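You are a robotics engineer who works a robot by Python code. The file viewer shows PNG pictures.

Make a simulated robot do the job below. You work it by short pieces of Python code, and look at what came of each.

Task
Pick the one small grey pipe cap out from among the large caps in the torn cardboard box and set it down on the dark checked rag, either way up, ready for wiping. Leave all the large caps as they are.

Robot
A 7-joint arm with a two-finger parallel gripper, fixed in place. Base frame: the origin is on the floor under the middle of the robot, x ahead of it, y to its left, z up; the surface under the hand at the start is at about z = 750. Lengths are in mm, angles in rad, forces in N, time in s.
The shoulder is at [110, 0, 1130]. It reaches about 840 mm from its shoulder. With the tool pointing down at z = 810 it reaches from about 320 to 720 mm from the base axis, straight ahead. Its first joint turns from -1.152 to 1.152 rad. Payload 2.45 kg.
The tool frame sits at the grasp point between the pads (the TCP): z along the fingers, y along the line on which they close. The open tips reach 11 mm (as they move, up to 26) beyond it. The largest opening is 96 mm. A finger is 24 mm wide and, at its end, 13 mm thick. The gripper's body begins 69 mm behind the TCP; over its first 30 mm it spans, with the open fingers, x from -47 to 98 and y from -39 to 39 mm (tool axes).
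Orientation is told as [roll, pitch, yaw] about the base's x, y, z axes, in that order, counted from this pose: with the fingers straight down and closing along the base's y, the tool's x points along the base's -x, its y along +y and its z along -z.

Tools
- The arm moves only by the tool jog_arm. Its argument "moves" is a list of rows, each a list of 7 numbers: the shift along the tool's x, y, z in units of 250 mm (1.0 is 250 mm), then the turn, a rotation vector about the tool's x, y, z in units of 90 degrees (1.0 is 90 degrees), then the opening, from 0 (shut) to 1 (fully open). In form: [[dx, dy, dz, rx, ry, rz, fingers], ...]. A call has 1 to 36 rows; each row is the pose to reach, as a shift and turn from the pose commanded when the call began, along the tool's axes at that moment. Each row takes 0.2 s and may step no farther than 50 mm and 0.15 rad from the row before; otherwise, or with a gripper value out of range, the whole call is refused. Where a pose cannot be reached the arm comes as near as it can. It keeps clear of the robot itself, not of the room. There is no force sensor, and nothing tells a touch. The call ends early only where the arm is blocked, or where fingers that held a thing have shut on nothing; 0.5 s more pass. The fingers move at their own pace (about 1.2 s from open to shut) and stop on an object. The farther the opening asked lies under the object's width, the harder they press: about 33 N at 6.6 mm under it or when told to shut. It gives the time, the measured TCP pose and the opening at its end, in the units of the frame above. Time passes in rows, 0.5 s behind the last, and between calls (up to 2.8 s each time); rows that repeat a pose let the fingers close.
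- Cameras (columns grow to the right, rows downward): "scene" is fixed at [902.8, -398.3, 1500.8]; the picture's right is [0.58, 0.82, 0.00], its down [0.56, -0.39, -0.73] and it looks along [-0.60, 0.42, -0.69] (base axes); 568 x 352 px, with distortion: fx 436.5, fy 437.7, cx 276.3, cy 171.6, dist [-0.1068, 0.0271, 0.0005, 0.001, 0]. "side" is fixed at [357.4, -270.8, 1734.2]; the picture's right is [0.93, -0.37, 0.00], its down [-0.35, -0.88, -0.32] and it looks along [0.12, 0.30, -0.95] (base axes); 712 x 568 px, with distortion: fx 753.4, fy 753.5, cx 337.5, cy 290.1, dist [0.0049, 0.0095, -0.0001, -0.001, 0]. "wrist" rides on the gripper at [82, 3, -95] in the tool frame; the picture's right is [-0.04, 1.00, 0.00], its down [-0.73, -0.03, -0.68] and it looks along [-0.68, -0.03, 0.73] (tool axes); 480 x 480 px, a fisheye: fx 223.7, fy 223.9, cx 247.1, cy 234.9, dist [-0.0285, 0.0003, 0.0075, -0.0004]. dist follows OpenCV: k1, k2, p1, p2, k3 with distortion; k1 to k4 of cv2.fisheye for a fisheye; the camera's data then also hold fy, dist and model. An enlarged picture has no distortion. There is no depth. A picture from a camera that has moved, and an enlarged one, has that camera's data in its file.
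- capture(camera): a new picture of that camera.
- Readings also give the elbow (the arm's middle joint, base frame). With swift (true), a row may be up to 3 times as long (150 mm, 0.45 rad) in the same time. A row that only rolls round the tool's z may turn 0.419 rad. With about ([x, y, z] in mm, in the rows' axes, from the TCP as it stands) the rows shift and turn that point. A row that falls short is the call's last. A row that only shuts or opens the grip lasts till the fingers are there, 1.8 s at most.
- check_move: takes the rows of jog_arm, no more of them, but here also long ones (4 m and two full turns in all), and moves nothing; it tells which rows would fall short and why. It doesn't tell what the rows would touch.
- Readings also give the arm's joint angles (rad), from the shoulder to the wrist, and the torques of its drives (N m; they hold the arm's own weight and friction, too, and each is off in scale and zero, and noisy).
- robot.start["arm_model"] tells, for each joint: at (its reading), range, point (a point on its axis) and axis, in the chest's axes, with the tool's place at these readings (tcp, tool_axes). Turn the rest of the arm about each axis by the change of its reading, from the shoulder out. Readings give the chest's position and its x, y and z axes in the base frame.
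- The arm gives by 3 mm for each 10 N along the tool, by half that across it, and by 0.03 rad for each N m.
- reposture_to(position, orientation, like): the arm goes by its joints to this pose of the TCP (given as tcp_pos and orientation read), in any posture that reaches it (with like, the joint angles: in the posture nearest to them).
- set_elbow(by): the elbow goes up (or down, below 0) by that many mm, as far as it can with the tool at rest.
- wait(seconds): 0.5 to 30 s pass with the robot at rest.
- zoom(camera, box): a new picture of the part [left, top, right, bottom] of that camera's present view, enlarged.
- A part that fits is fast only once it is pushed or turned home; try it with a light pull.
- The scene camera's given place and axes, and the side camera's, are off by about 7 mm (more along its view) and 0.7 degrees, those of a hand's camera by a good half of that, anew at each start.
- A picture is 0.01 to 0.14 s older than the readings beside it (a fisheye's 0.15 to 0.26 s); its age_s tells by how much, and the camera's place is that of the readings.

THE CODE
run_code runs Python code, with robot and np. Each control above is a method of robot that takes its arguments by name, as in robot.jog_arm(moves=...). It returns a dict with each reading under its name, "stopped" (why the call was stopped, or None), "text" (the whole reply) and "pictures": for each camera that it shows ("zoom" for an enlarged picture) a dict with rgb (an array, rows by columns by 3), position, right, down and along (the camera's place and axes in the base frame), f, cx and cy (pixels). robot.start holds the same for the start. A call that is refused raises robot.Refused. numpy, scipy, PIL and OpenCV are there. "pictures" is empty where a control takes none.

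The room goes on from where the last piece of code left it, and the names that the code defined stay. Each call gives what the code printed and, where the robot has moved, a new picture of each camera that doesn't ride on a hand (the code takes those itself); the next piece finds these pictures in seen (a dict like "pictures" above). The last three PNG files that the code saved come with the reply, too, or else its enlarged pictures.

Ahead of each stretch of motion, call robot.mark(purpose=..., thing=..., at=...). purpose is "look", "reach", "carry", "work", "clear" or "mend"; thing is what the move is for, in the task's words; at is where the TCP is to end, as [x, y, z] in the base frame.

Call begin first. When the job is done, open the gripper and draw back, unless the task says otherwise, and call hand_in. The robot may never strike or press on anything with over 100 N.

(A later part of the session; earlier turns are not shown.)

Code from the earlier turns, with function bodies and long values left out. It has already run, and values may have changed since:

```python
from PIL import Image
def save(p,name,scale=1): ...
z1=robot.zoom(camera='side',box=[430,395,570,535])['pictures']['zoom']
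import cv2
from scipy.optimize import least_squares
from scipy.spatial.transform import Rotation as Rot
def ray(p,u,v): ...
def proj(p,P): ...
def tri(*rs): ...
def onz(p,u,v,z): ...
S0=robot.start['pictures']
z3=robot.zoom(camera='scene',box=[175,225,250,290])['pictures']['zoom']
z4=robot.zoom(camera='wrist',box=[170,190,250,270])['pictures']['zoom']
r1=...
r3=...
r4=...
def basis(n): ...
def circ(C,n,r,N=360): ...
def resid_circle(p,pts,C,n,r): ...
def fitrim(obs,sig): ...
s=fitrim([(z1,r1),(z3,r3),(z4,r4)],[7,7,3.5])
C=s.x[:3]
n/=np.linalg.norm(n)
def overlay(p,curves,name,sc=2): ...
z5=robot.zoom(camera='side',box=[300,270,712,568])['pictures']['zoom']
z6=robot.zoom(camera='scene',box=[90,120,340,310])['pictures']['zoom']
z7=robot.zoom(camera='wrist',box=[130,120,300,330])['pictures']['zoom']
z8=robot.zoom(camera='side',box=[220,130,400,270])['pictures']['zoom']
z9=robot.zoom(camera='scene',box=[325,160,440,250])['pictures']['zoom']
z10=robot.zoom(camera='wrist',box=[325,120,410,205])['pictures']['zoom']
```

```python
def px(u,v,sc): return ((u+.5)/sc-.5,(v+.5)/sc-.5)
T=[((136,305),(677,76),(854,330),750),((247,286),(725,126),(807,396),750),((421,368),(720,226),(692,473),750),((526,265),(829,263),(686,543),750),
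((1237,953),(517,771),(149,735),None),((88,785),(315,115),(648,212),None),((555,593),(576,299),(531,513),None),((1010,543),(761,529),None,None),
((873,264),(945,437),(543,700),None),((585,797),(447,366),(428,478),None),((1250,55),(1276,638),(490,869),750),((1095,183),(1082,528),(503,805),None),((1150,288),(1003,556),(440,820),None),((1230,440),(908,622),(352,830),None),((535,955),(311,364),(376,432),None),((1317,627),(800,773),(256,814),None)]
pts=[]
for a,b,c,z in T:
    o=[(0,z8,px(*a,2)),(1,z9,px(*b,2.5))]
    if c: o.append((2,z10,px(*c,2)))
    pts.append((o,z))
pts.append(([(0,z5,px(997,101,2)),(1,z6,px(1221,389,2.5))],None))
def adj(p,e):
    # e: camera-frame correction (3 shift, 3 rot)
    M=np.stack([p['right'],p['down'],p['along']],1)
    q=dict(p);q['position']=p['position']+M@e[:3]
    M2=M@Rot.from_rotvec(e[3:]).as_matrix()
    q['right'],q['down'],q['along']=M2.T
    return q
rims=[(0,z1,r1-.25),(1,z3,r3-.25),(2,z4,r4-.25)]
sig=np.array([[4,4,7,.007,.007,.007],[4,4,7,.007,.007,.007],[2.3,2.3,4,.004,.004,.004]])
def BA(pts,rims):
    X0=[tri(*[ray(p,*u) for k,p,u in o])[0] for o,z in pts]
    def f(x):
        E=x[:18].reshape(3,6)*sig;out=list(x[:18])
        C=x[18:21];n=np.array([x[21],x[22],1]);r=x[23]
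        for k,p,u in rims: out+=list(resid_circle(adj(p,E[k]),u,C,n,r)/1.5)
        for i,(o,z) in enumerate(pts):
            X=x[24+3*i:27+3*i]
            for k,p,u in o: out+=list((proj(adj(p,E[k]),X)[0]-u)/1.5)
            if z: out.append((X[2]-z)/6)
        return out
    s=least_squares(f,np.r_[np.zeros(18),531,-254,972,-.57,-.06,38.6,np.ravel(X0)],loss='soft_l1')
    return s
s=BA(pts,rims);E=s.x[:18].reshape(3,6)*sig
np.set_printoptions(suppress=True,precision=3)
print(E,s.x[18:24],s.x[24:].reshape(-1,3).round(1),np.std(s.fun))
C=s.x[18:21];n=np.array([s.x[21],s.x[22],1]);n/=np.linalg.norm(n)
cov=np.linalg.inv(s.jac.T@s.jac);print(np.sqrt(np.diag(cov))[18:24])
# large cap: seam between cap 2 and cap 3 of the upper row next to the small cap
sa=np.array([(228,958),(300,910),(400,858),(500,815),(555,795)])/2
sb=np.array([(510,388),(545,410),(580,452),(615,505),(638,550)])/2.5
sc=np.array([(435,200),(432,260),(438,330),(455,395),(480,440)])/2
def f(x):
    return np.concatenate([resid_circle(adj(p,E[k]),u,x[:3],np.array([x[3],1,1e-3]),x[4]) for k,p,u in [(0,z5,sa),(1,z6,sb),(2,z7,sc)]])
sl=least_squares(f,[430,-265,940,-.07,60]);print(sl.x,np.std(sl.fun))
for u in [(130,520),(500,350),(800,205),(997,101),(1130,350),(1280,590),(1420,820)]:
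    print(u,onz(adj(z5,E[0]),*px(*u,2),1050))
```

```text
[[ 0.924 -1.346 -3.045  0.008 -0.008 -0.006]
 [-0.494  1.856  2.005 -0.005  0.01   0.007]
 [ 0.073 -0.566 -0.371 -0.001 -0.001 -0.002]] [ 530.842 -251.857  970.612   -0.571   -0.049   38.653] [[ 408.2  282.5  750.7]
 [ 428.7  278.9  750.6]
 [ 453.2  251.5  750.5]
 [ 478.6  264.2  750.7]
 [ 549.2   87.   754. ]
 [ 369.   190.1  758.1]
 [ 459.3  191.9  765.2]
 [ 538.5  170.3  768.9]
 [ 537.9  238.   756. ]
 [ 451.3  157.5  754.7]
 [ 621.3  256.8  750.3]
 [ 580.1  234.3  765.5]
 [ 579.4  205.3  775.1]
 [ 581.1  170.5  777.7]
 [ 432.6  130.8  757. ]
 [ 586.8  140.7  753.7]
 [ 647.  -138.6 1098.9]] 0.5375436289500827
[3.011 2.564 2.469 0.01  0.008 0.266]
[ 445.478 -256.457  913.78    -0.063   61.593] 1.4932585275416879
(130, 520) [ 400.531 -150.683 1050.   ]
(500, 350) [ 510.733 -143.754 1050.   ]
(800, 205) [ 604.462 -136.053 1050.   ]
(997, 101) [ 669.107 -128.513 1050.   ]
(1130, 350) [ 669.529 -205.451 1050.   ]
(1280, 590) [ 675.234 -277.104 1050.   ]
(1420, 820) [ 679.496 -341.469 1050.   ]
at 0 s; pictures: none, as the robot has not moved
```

```python
from scipy.spatial.transform import Slerp
R0=np.diag([-1.,1,-1])
def Rof(rpy): return Rot.from_euler('xyz',rpy).as_matrix()@R0
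cmdP=np.array([342.6,-174.5,1177.6]);cmdR=Rof([0,0,-0.0005])
def rows_of(poses,P=None,R=None):
    P=cmdP if P is None else P;R=cmdR if R is None else R
    return [list(map(float,np.r_[R.T@(p-P)/250,Rot.from_matrix(R.T@r).as_rotvec()/(np.pi/2),g])) for p,r,g in poses]
def go(poses):
    global cmdP,cmdR,last
    last=robot.jog_arm(moves=rows_of(poses))
    print(last['text'])
    cmdP,cmdR=np.array(poses[-1][0]),poses[-1][1]
    return last
def bez(ctrl,N=400):
    from math import comb
    t=np.linspace(0,1,N)[:,None];m=len(ctrl)-1
    return sum(comb(m,i)*t**i*(1-t)**(m-i)*np.array(c,float) for i,c in enumerate(ctrl))
def along(curve,Ra,Rb,g,N,rot=(0,1),ga=None):
    L=np.r_[0,np.cumsum(np.linalg.norm(np.diff(curve,axis=0),axis=1))]
    t=np.arange(1,N+1)/N;u=3*t**2-2*t**3;u=.75*u+.25*t
    sl=Slerp([0,1],Rot.from_matrix([Ra,Rb]));out=[]
    for s_ in u:
        p=np.array([np.interp(s_*L[-1],L,curve[:,k]) for k in range(3)])
        w=np.clip((s_-rot[0])/(rot[1]-rot[0]),0,1)
        out.append((p,sl(w).as_matrix(),g if ga is None else ga+(g-ga)*s_))
    return out
Rg=Rof([0,-np.radians(15),0.075]);print(Rg, Rg[:,1]@n)
G=C-8*n;pre=G-70*Rg[:,2];print(G,pre)
path1=along(bez([cmdP,[420,-250,1180],pre-110*Rg[:,2],pre]),cmdR,Rg,1.0,11,rot=(0,.85))
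for p,r,g in path1: print(p.round(0))
print(robot.check_move(moves=rows_of(path1+[(G,Rg,1.0)]))['text'])
sd=adj(S0['side'],E[0])
for z in (1300,1350): print(onz(sd,320,355,z),onz(sd,337,405,z),onz(sd,84,445,z),onz(sd,90,480,z))
print(tri(ray(sd,102,513),ray(adj(S0['scene'],E[1]),148,64)))
```

```text
[[-0.963 -0.075  0.258]
 [-0.072  0.997  0.019]
 [-0.259  0.    -0.966]] -0.005164305312047315
[ 534.806 -251.518  963.671] [ 516.739 -252.875 1031.286]
[ 350. -182. 1178.]
[ 365. -194. 1177.]
[ 385. -210. 1174.]
[ 409. -225. 1167.]
[ 436. -238. 1154.]
[ 461. -247. 1133.]
[ 482. -251. 1109.]
[ 497. -253. 1083.]
[ 508. -253. 1060.]
[ 514. -253. 1042.]
[ 517. -253. 1031.]
every row is in reach
[ 386.101 -163.16  1300.   ] [ 384.753 -194.804 1300.   ] [ 241.137 -163.719 1300.   ] [ 239.28  -183.958 1300.   ]
[ 382.932 -175.468 1350.   ] [ 381.738 -203.496 1350.   ] [ 254.534 -175.963 1350.   ] [ 252.89  -193.889 1350.   ]
(array([ 185.073, -172.532, 1092.683]), [0.6, 0.6])
at 0 s; pictures: scene, side
```

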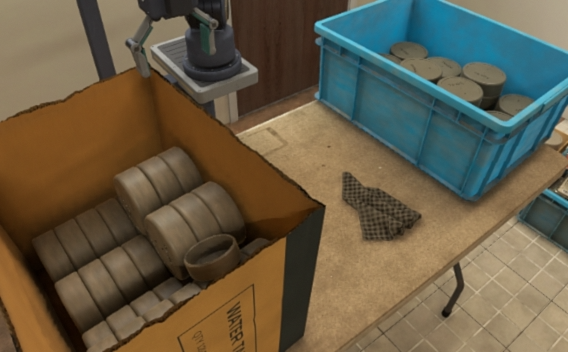

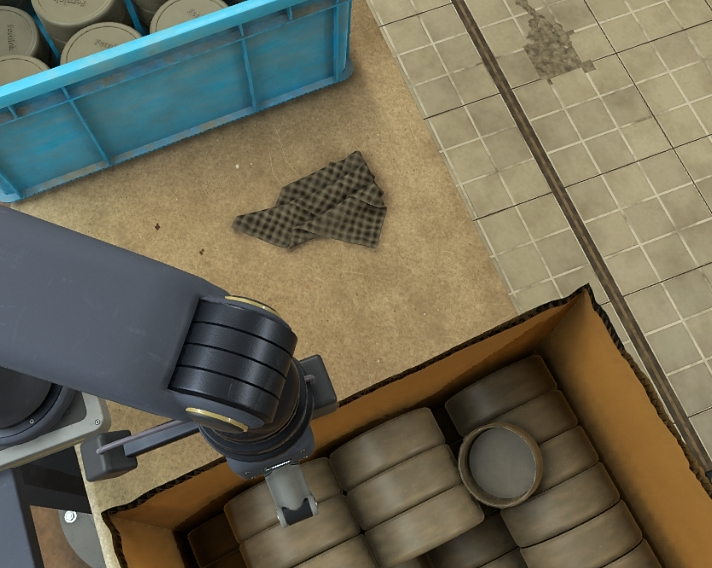

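```python
robot.mark(purpose='reach',thing='small grey pipe cap',at=[float(v) for v in G])
go(path1)
w1=robot.capture(camera='wrist')['pictures']['wrist']
q=proj(adj(w1,E[2]),circ(C,n,45));lo=q.min(0);hi=q.max(0);c=(lo+hi)/2;h=(hi-lo).max()/2+12
zw=robot.zoom(camera='wrist',box=[int(c[0]-h),int(c[1]-h),int(c[0]+h),int(c[1]+h)])['pictures']['zoom']
overlay(adj(w1,E[2]),[circ(C,n,38.65)],'a.png');overlay(adj(zw,E[2]),[circ(C,n,38.65)],'b.png');save(zw,'c.png',2)
```

```text
t: 2.7
tcp_pos: [516.8, -252.8, 1031.8]
orientation: [0.001, -0.262, 0.073]
gripper_width: 96.1
joint angles: [0.639, 0.504, 0.005, 1.714, 0.25, 0.738, -0.878]
joint torques: [-0.5, -11.73, 0.3, -4.34, 0.15, -0.26, 0.05]
elbow: [252.3, -109.9, 1398.4]
joints allow a turn about the tool's z of: [4.363, -2.443]
chest position: [110.0, 0.2, 1130.5]
chest axes: [[1.0, 0.0, 0.0], [0.0, 1.0, 0.0], [0.0, 0.0, 1.0]]
at 3 s; pictures: scene, side, a.png, b.png, c.png
```

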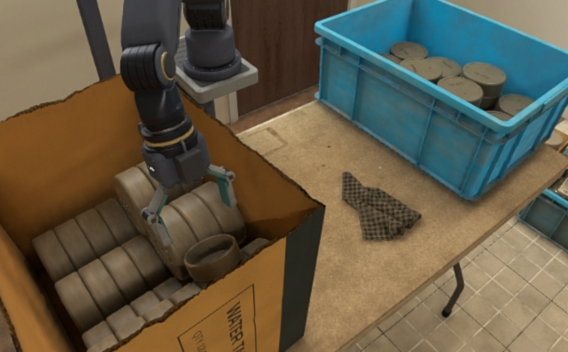

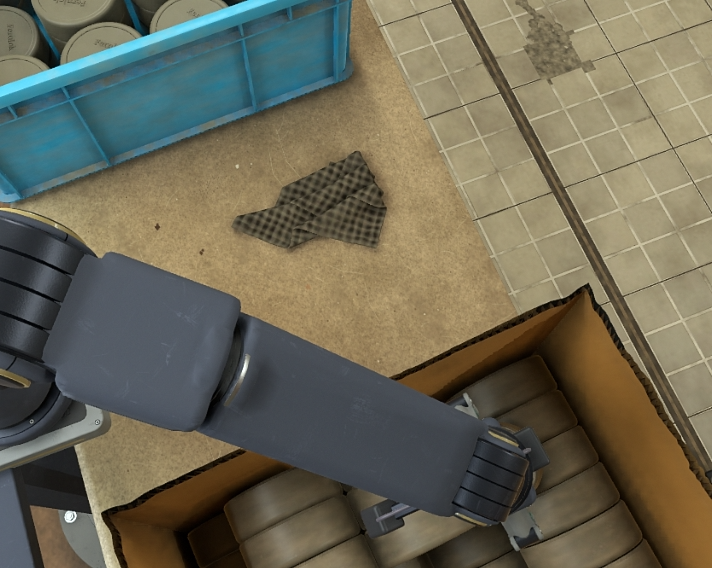

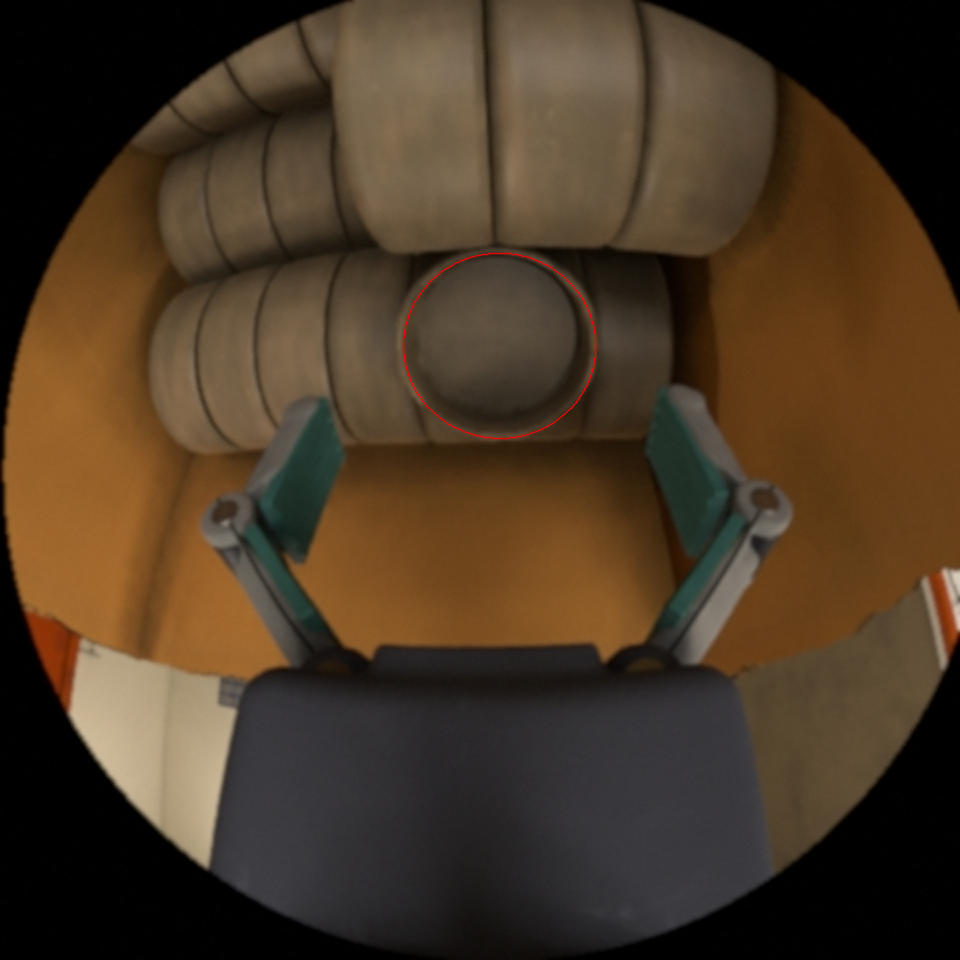

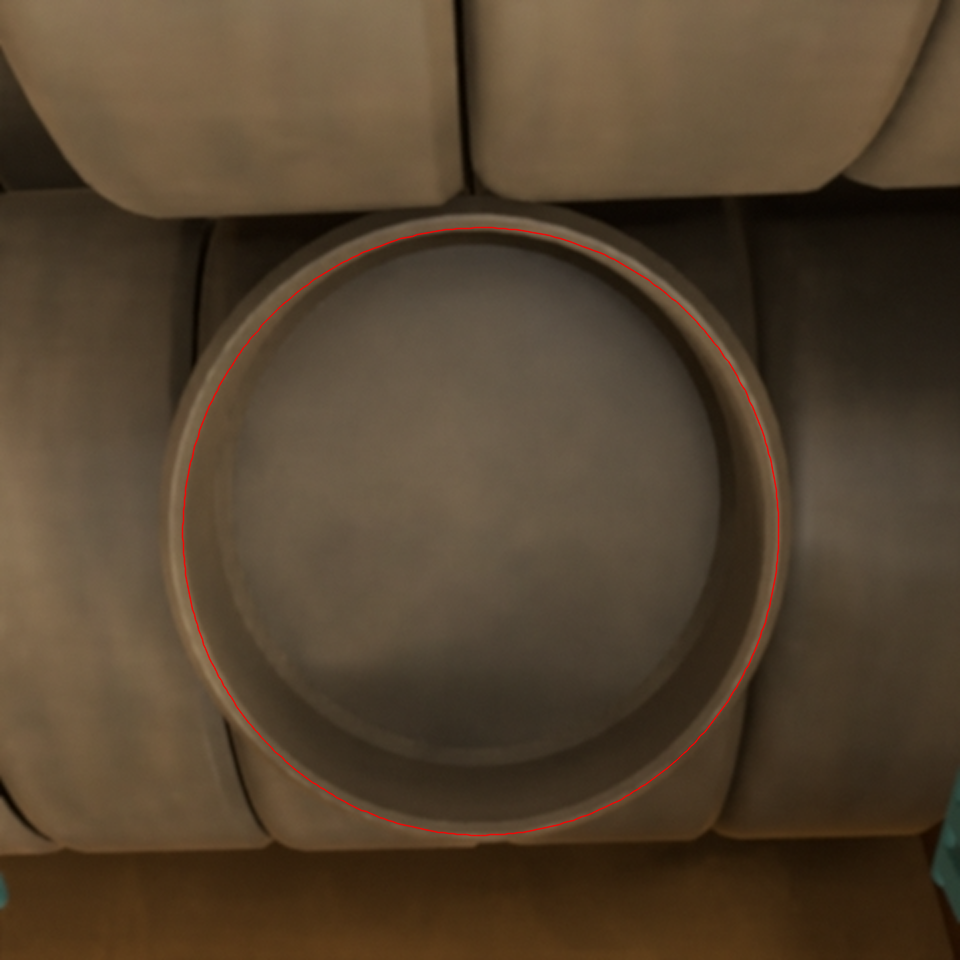

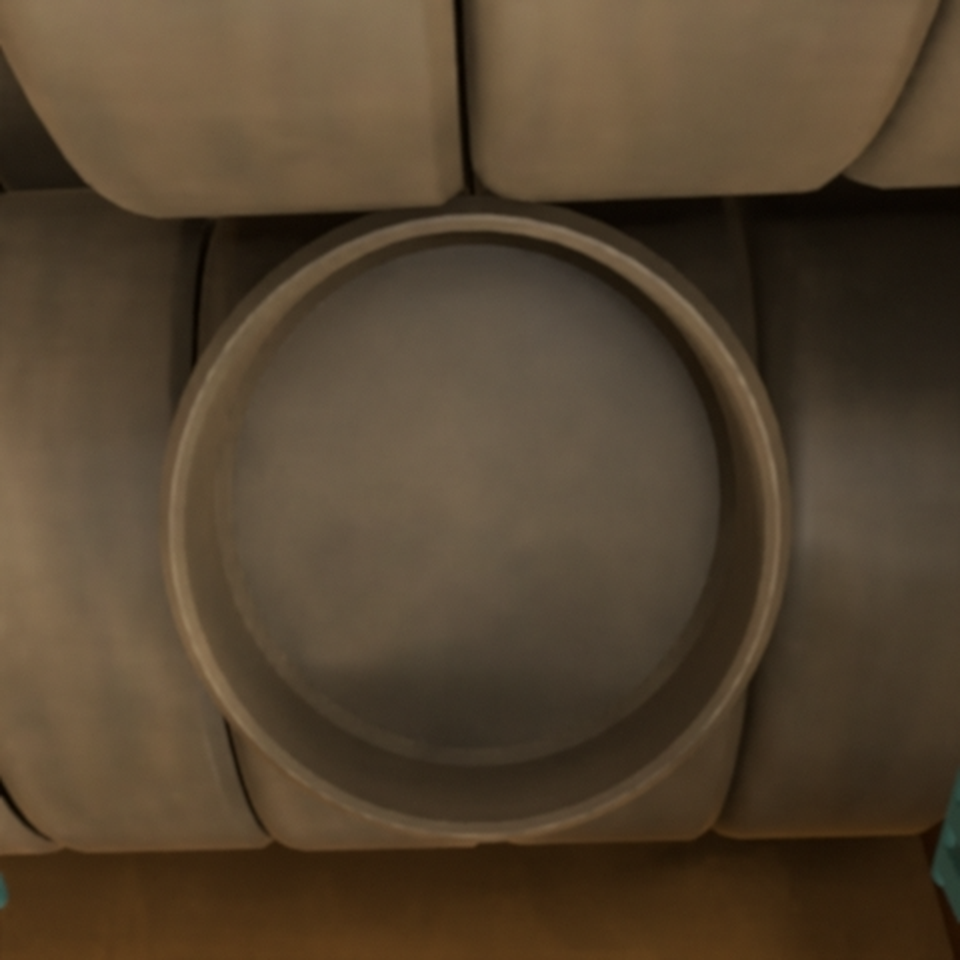

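```python
r5=np.array([(176,530),(190,435),(240,335),(320,260),(400,226),(480,218),(570,234),(660,285),(730,368),(768,460),(775,540),(754,640),(700,733),(620,801),(540,830),(470,835),(390,820),(300,772),(230,700),(190,620)])/2-.25
s=BA(pts,rims+[(2,zw,r5)]);E=s.x[:18].reshape(3,6)*sig
print(E,s.x[18:24],np.std(s.fun));PT=s.x[24:].reshape(-1,3);print(PT.round(1))
C=s.x[18:21];n=np.array([s.x[21],s.x[22],1]);n/=np.linalg.norm(n);rr=s.x[23]
Pm=np.array(last['tcp_pos']);Rm=Rof(last['orientation'])
for u in [(327,398),(345,456),(661,389),(646,449)]:
    o,d=ray(adj(w1,E[2]),*px(*u,2));o=Rm.T@(o-Pm);d=Rm.T@d
    print(o+d*(11-o[2])/d[2])
print(Rm.T@(C-Pm),Rm.T@n)
```

```text
[[ 0.275 -1.69  -0.448  0.005 -0.006 -0.004]
 [-1.746  1.692  3.976 -0.007  0.009  0.01 ]
 [-0.125 -0.742  0.905 -0.    -0.005 -0.002]] [ 530.138 -253.328  970.745   -0.573   -0.048   38.544] 0.5605655194521304
[[ 409.1  278.4  750.8]
 [ 429.5  274.8  750.8]
 [ 453.8  247.4  750.6]
 [ 479.1  260.   750.8]
 [ 549.1   83.6  754.3]
 [ 369.8  186.5  758.4]
 [ 459.8  188.2  765.4]
 [ 538.6  166.5  769. ]
 [ 538.1  233.9  756.1]
 [ 451.7  153.9  755. ]
 [ 621.2  252.4  750.3]
 [ 580.1  230.1  765.5]
 [ 579.4  201.2  775.1]
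 [ 581.   166.7  777.7]
 [ 433.   127.4  757.3]
 [ 586.7  136.9  753.9]
 [ 646.2 -140.3 1098.3]]
[ 16.355 -51.908  11.   ]
[ -6.602 -52.008  11.   ]
[15.679 46.789 11.   ]
[-7.28  46.007 11.   ]
[ 3.002 -1.562 62.406] [ 0.257 -0.004 -0.966]
at 3 s; pictures: none, as the robot has not moved
```

```python
zf=robot.zoom(camera='wrist',box=[120,130,380,330])['pictures']['zoom']
zs=robot.zoom(camera='scene',box=[130,155,260,285])['pictures']['zoom']
def padcurves(Pm,Rm,w=48,zt=11):
    return [Pm+np.array([[12,sg*w,zt-37],[12,sg*w,zt],[-12,sg*w,zt],[-12,sg*w,zt-37]])@Rm.T for sg in(-1,1)]
overlay(adj(zf,E[2]),padcurves(Pm,Rm),'a.png',3);overlay(adj(zs,E[1]),padcurves(Pm,Rm),'b.png',3)
```

```text
at 3 s; pictures: a.png, b.png
```

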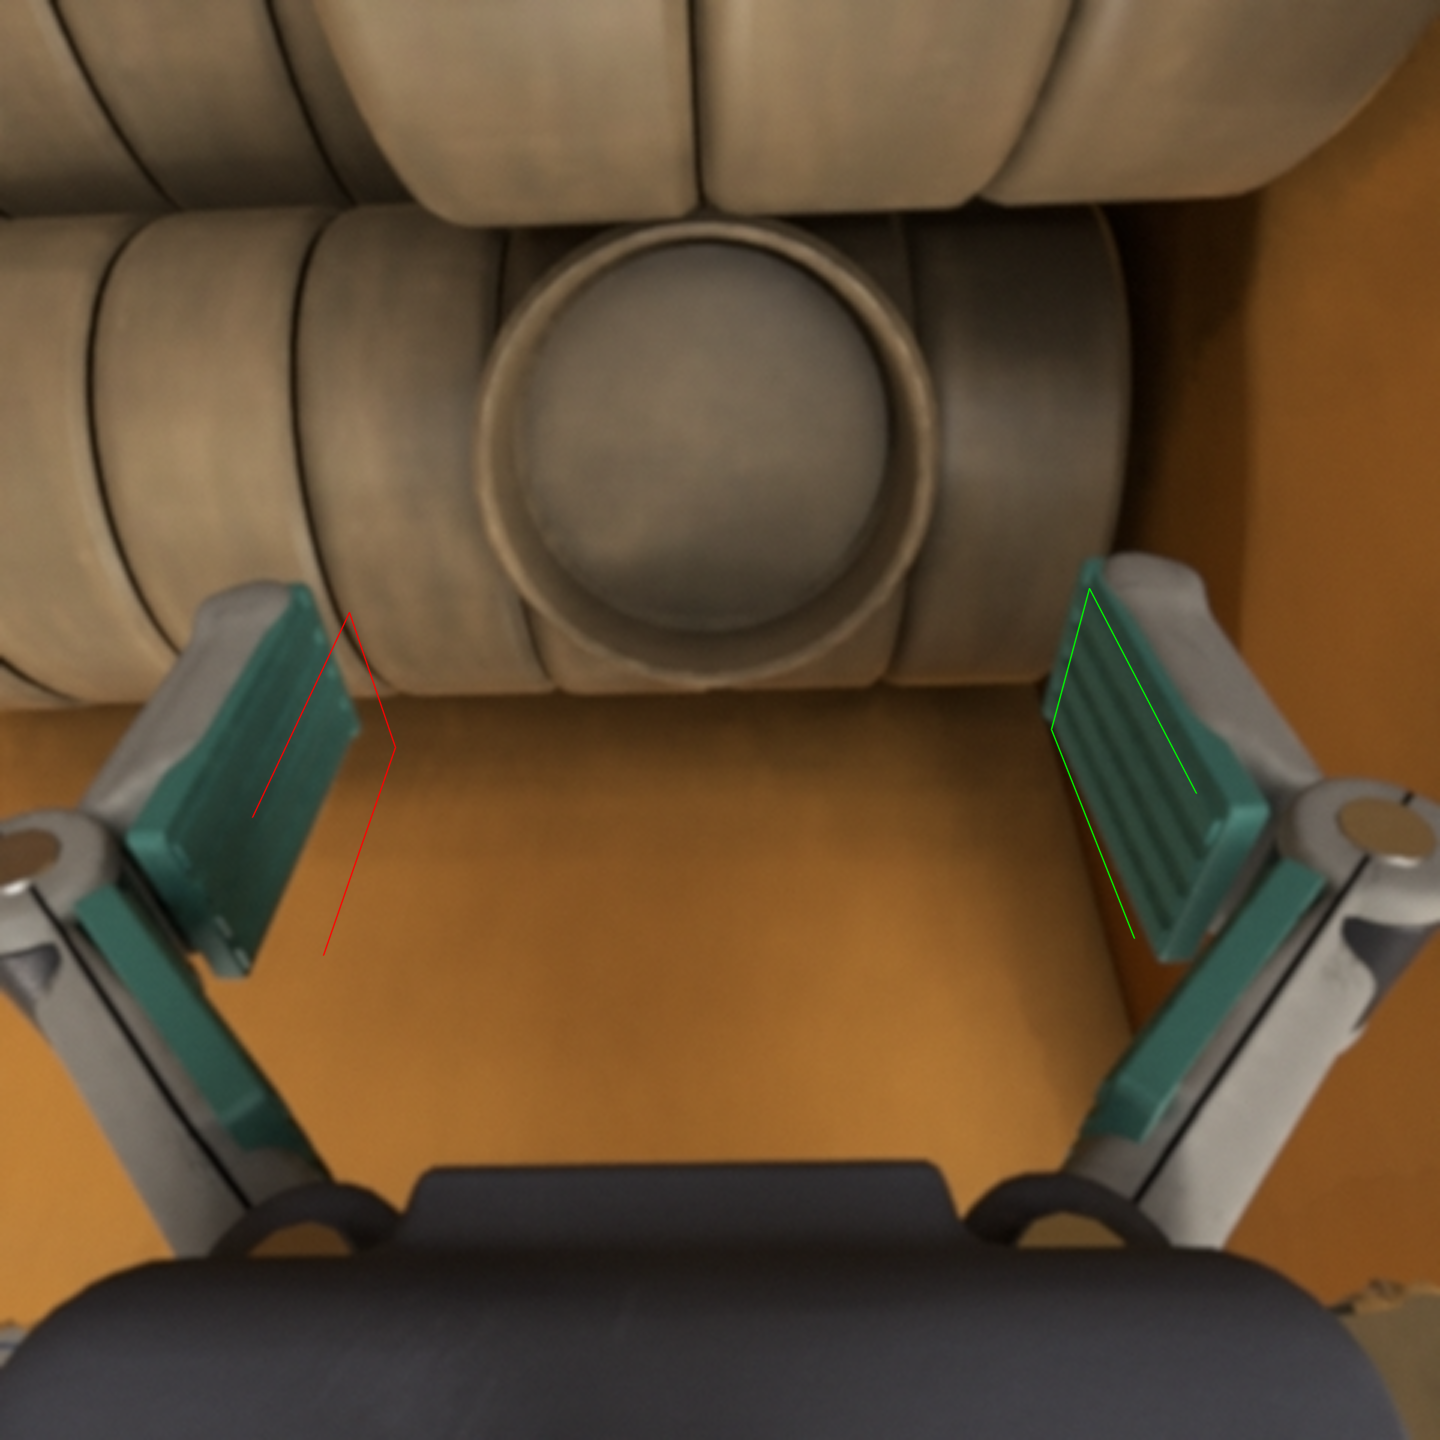

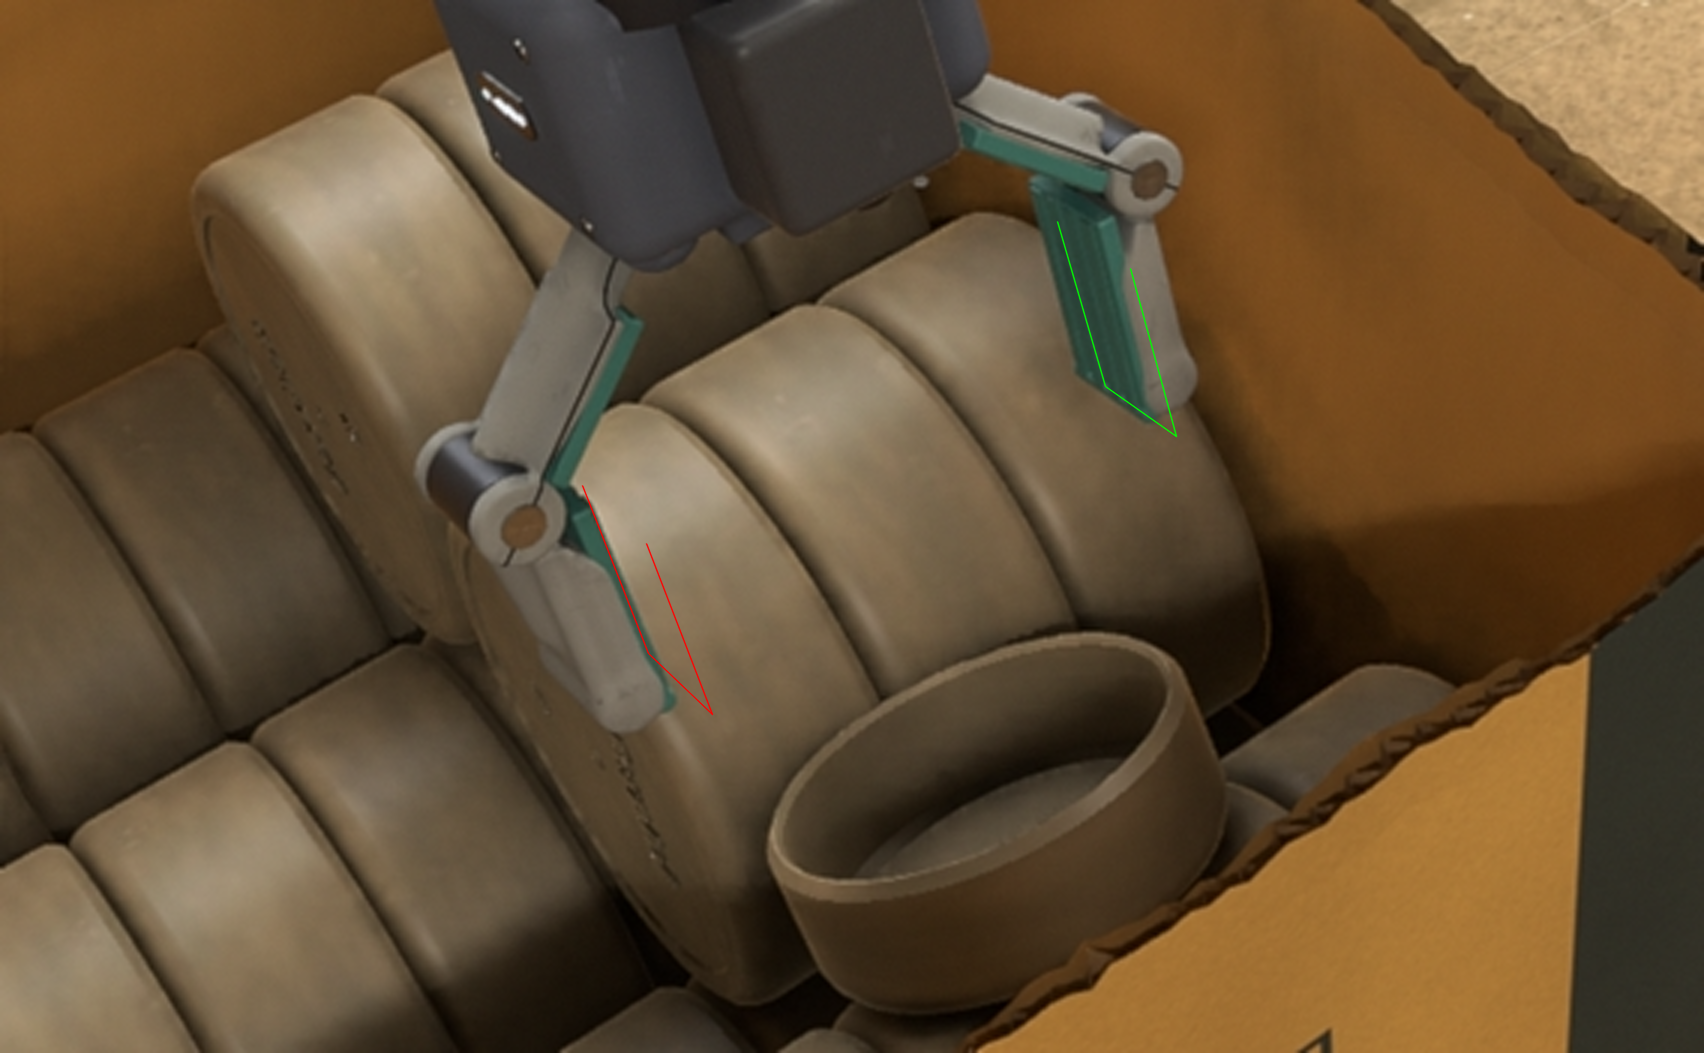

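```python
known=[(2,zf,px(305,586,3),(1,-1)),(2,zf,px(360,731,3),(-1,-1)),(2,zf,px(1087,560,3),(1,1)),(2,zf,px(1044,713,3),(-1,1)),
(1,zs,px(1077,372,3),(1,1)),(1,zs,px(1147,422,3),(-1,1)),(1,zs,px(675,706,3),(-1,-1))]
Pm1,Rm1=Pm.copy(),Rm.copy()
rimsA=rims+[(2,zw,r5)]
def f(x):
    E=x[:18].reshape(3,6)*sig;out=list(x[:18])
    C=x[18:21];n=np.array([x[21],x[22],1]);r=x[23]
    for k,p,u in rimsA: out+=list(resid_circle(adj(p,E[k]),u,C,n,r)/2)
    for i,(o,z) in enumerate(pts):
        X=x[24+3*i:27+3*i]
        for k,p,u in o: out+=list((proj(adj(p,E[k]),X)[0]-u)/2)
        if z: out.append((X[2]-z)/6)
    a,b,c=x[-3:];out+=[(a-11.5)/.7,(b-48)/.5,(c-11)/.7]
    for k,p,u,(sx,sy) in known: out+=list((proj(adj(p,E[k]),Pm1+Rm1@[sx*a,sy*b,c])[0]-u)/1.2)
    return out
s2=least_squares(f,np.r_[s.x,11.5,48,11],loss='soft_l1');E=s2.x[:18].reshape(3,6)*sig
print(E,s2.x[18:24],s2.x[-3:],np.std(s2.fun),s2.fun[-14:]);PT=s2.x[24:-3].reshape(-1,3);print(PT.round(1))
C=s2.x[18:21];n=np.array([s2.x[21],s2.x[22],1]);n/=np.linalg.norm(n);rr=s2.x[23]
print(Rm.T@(C-Pm),Rm.T@n)
cs=[circ(C,n,rr),circ(C-3*n,n,rr+2.5),circ(C-26*n,n,rr+2.5),circ(C-29*n,n,rr-.5)]
overlay(adj(zf,E[2]),padcurves(Pm,Rm)+cs[:1],'a.png',2);overlay(adj(zs,E[1]),padcurves(Pm,Rm)+cs,'b.png',3)
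```

```text
[[ 1.254 -3.598  3.436  0.008 -0.002 -0.005]
 [ 1.338  1.161  4.579 -0.011  0.013  0.007]
 [ 2.761  1.091  5.874 -0.005 -0.004 -0.001]] [ 535.569 -249.972  970.454   -0.581   -0.048   38.451] [12.184 48.466 10.938] 0.4831933602297575 [ 0.128  0.204 -0.164  0.095 -0.522  0.144  0.4   -0.402 -0.277  0.048
  0.384  0.285  0.463 -0.492]
[[ 416.   281.2  750.2]
 [ 436.4  277.6  750.3]
 [ 460.7  250.3  750.3]
 [ 485.9  262.8  750.6]
 [ 555.7   86.5  754.5]
 [ 376.8  189.5  757.5]
 [ 466.6  191.1  765.1]
 [ 545.2  169.4  769.1]
 [ 544.8  236.6  756.2]
 [ 458.5  156.9  754.6]
 [ 627.8  255.2  750.9]
 [ 586.7  232.8  765.9]
 [ 585.9  204.   775.5]
 [ 587.4  169.5  778.1]
 [ 439.9  130.4  756.9]
 [ 593.1  139.6  754.5]
 [ 650.7 -137.4 1098.5]]
[-2.39   1.388 64.155] [ 0.263 -0.004 -0.965]
at 3 s; pictures: a.png, b.png
```

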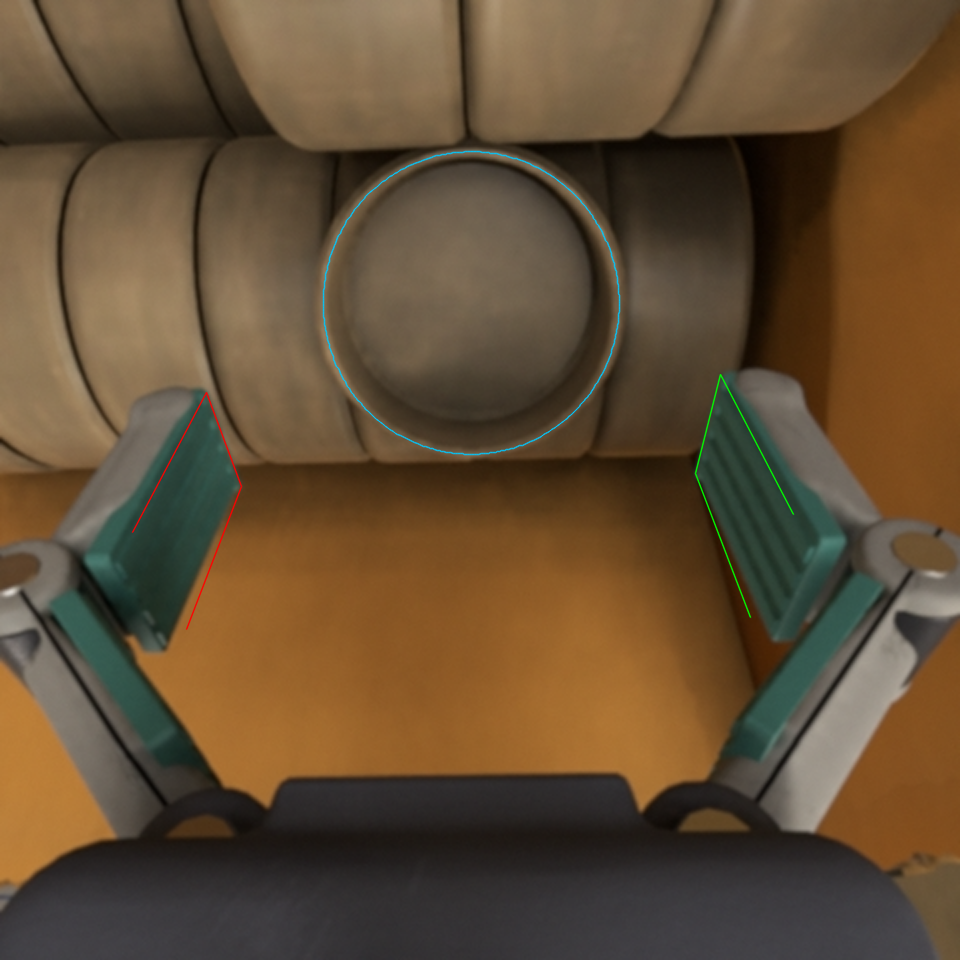

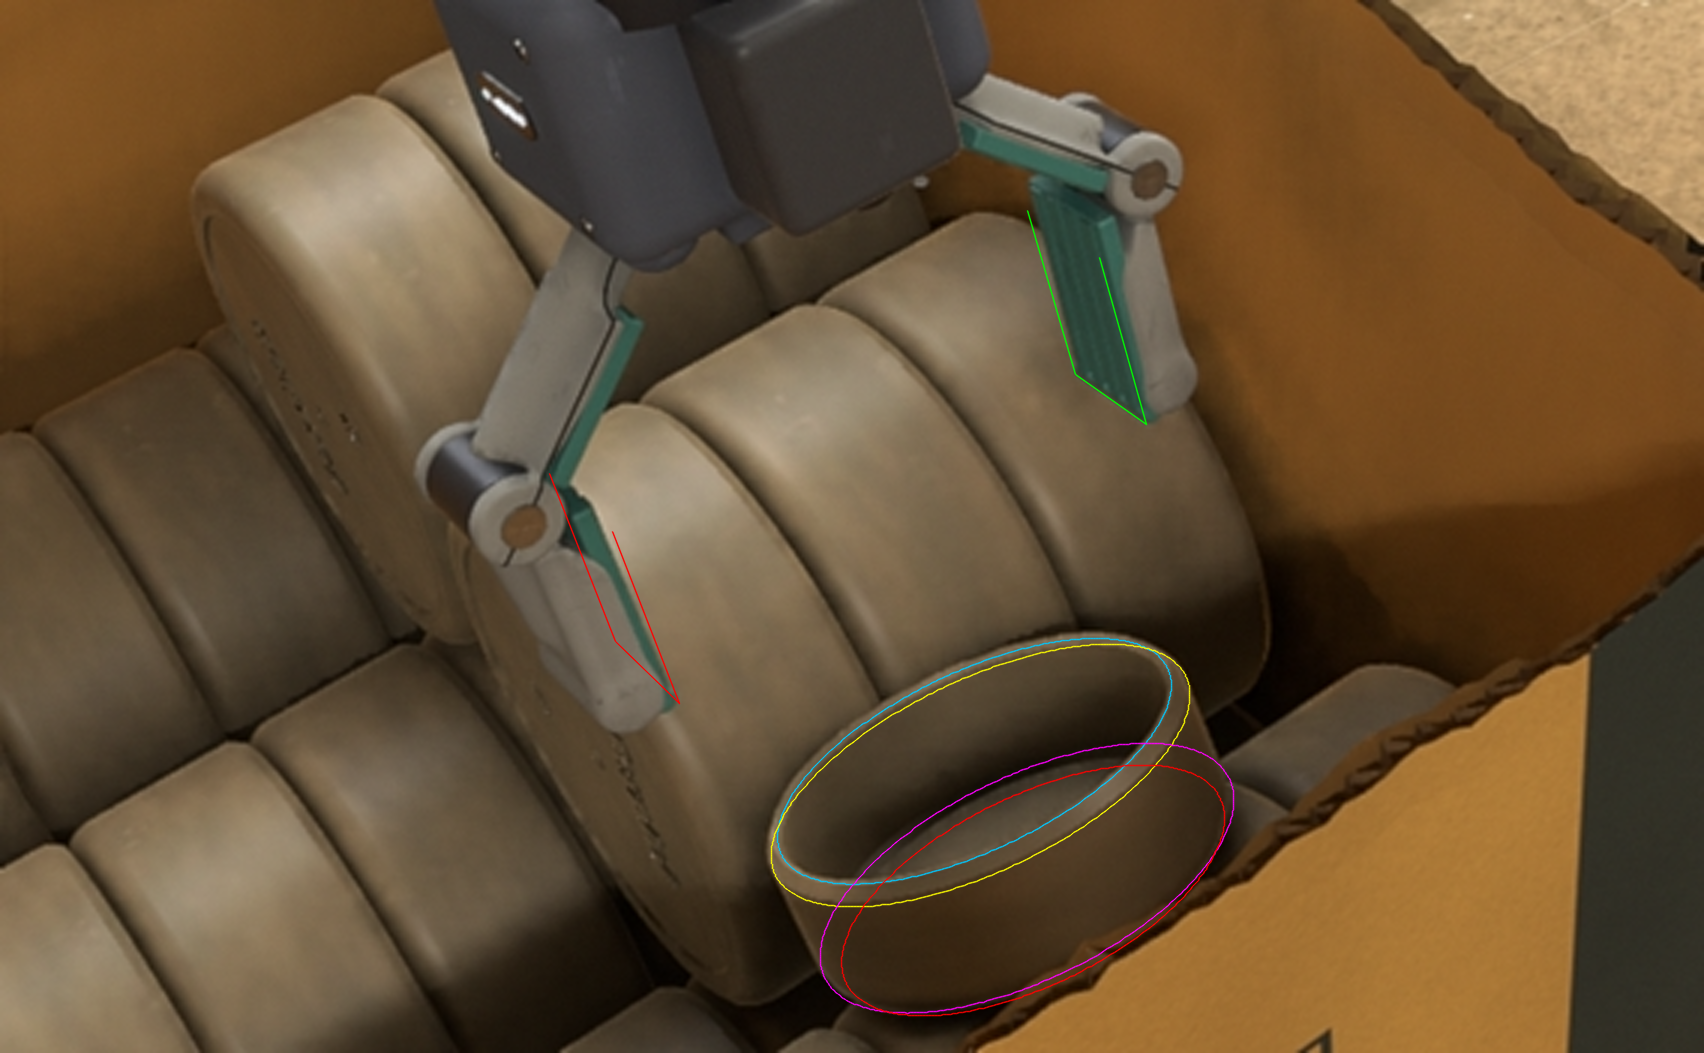

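```python
G=C-15*n-9*Rg[:,2];print(G)
robot.mark(purpose='reach',thing='small grey pipe cap',at=[float(v) for v in G])
p2=along(bez([cmdP,G-40*Rg[:,2],G]),cmdR,Rg,1.0,6)+[(G,Rg,0.72)]
go(p2)
zf2=robot.zoom(camera='wrist',box=[120,130,380,330])['pictures']['zoom']
zs2=robot.zoom(camera='scene',box=[140,175,270,305])['pictures']['zoom']
overlay(adj(zf2,E[2]),cs[:1],'a.png',2);overlay(adj(zs2,E[1]),cs[:1],'b.png',3)
```

```text
[ 540.776 -249.519  966.19 ]
t: 5.2
tcp_pos: [540.1, -249.8, 965.2]
orientation: [0.001, -0.263, 0.073]
gripper_width: 80.6
joint angles: [0.614, 0.668, 0.024, 1.686, 0.264, 0.595, -0.874]
joint torques: [-0.12, -12.41, 0.37, -4.25, 0.15, -0.09, 0.01]
elbow: [294.8, -128.3, 1365.5]
joints allow a turn about the tool's z of: [4.538, -2.793]
chest position: [110.0, 0.2, 1130.5]
chest axes: [[1.0, 0.0, 0.0], [0.0, 1.0, 0.0], [0.0, 0.0, 1.0]]
at 5 s; pictures: scene, side, a.png, b.png
```

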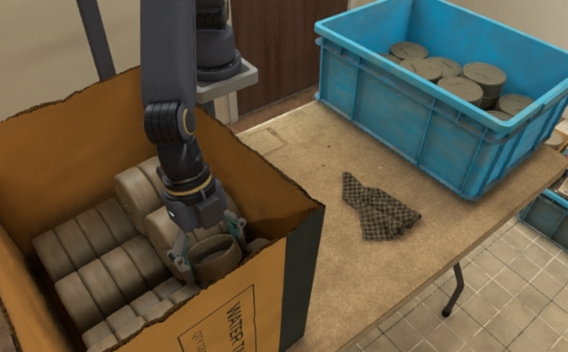

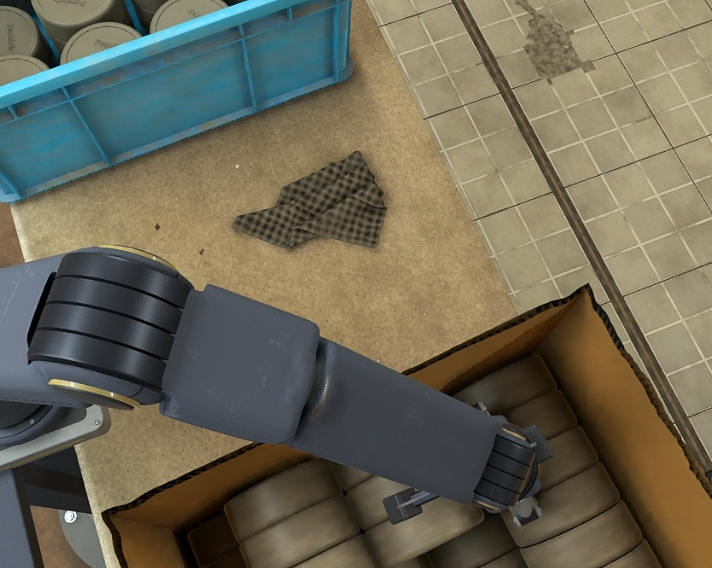

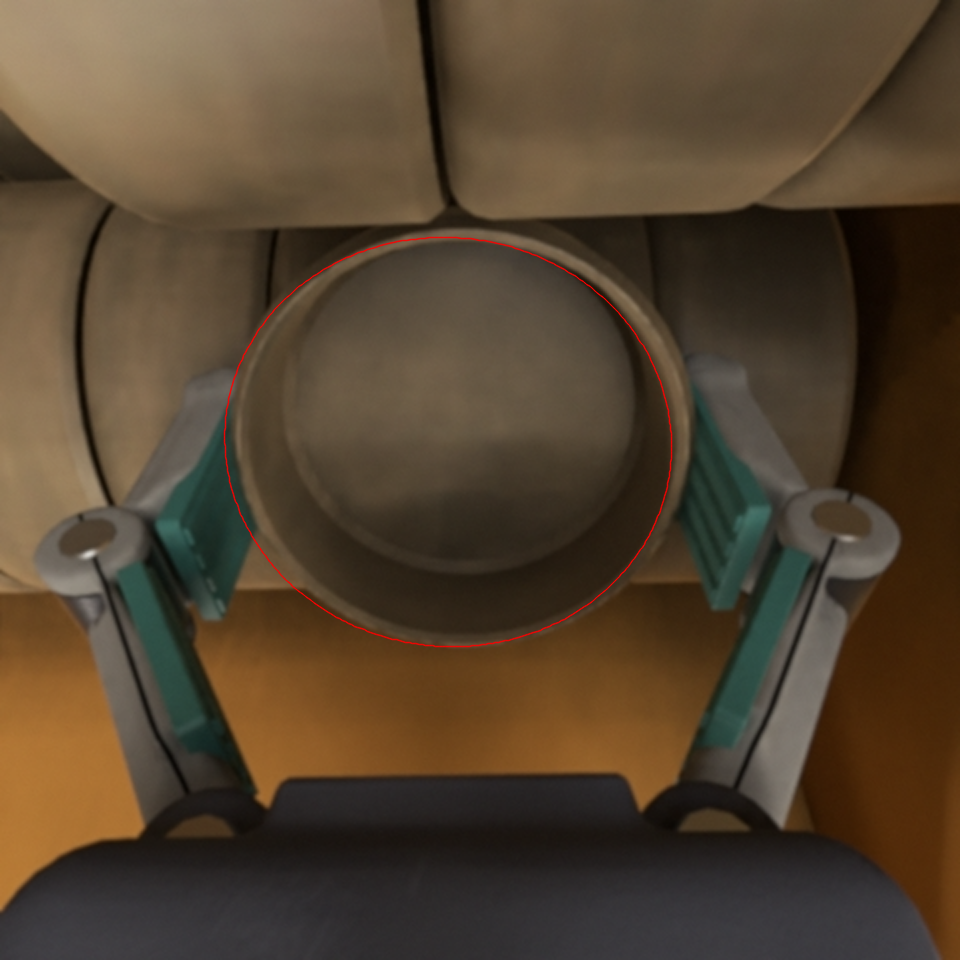

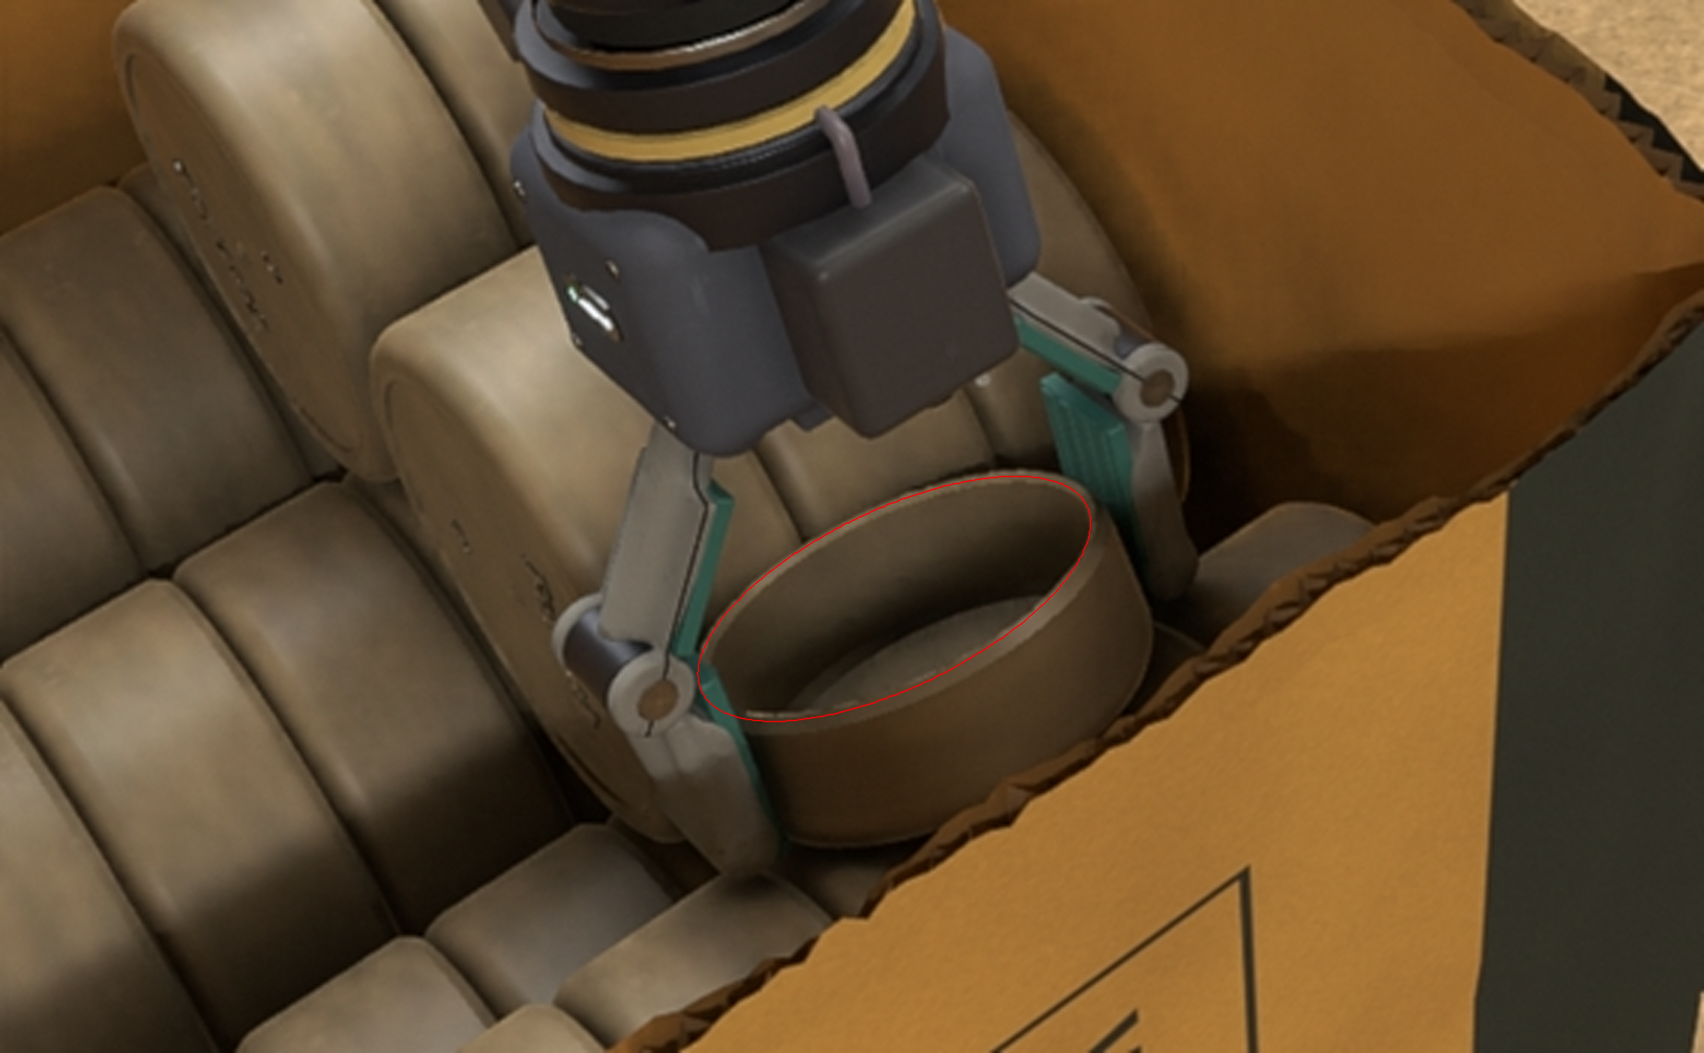

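```python
out=[(88,785,757),(135,697,760),(430,625,760),(497,467,757),(1000,240,760),(1095,183,766),(1225,385,757),(1292,505,757),(1317,627,755),(1237,953,754),(790,852,754),(535,955,757)]
poly=np.array([onz(adj(z8,E[0]),*px(u,v,2),z)[:2] for u,v,z in out],np.float32);print(poly.round())
m=cv2.moments(poly);print('centroid',m['m10']/m['m00'],m['m01']/m['m00'])
for x in range(495,550,10): print(x,[round(cv2.pointPolygonTest(poly,(x,y),True)) for y in range(165,195,5)])
Pm=np.array(last['tcp_pos']);Rm=Rof(last['orientation'])
Ct=Rm.T@(C-Pm);Ct[1]=0;nt=Rm.T@n;print(Ct,nt)
Rp=Rof([0,np.radians(15),0.075]);print(Rp@nt)
B=np.array([518,178,768.]);Pp=B-Rp@(Ct-29*nt);print(Pp)
hov=Pp+[0,0,45]
top=np.array([538,-145,1180.])
curve=np.vstack([bez([cmdP,cmdP+[4,0,170],[541,-250,1180],top]),bez([top,[532,30,1180],hov+[0,0,220],hov])[1:]])
p3=along(curve,cmdR,Rp,0.72,26,rot=(.12,.8))
for p,r,g in p3:
    cb=circ(p+r@(Ct-29*nt),r@nt,41);print(p.round(),cb[:,2].min().round())
print(max(np.linalg.norm(np.diff([p for p,r,g in p3],axis=0),axis=1)))
print(robot.check_move(moves=rows_of(p3+[(Pp,Rp,.72)]))['text'])
```

```text
[[377. 190.]
 [390. 202.]
 [444. 196.]
 [466. 223.]
 [568. 231.]
 [587. 233.]
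 [596. 190.]
 [598. 163.]
 [593. 140.]
 [556.  87.]
 [489. 134.]
 [440. 130.]]
centroid 509.7984556040788 170.77575653900246
495 [32, 37, 42, 45, 40, 35]
505 [35, 40, 44, 46, 41, 36]
515 [41, 45, 49, 47, 42, 37]
525 [46, 50, 52, 47, 42, 37]
535 [52, 56, 53, 48, 43, 38]
545 [52, 52, 52, 49, 44, 39]
[ 3.01   0.    -6.252] [ 0.262 -0.004 -0.965]
[-0.003 -0.004  1.   ]
[519.205 177.97  790.182]
[ 541. -250.  977.] 936.0
[ 541. -250.  992.] 952.0
[ 542. -249. 1012.] 972.0
[ 542. -249. 1036.] 996.0
[ 542. -248. 1064.] 1024.0
[ 543. -246. 1095.] 1056.0
[ 542. -240. 1129.] 1090.0
[ 541. -221. 1160.] 1122.0
[ 539. -187. 1176.] 1140.0
[ 538. -147. 1180.] 1145.0
[ 537. -105. 1178.] 1144.0
[ 535.  -64. 1171.] 1138.0
[ 533.  -23. 1158.] 1127.0
[ 530.   16. 1140.] 1110.0
[ 528.   51. 1117.] 1088.0
[ 526.   83. 1089.] 1063.0
[ 524.  109. 1059.] 1034.0
[ 523.  131. 1027.] 1003.0
[522. 147. 994.] 972.0
[521. 159. 962.] 940.0
[520. 167. 932.] 910.0
[520. 173. 905.] 883.0
[519. 176. 881.] 859.0
[519. 177. 861.] 839.0
[519. 178. 846.] 823.0
[519. 178. 835.] 813.0
42.81818883985732
every row is in reach
at 5 s; pictures: scene, side
```

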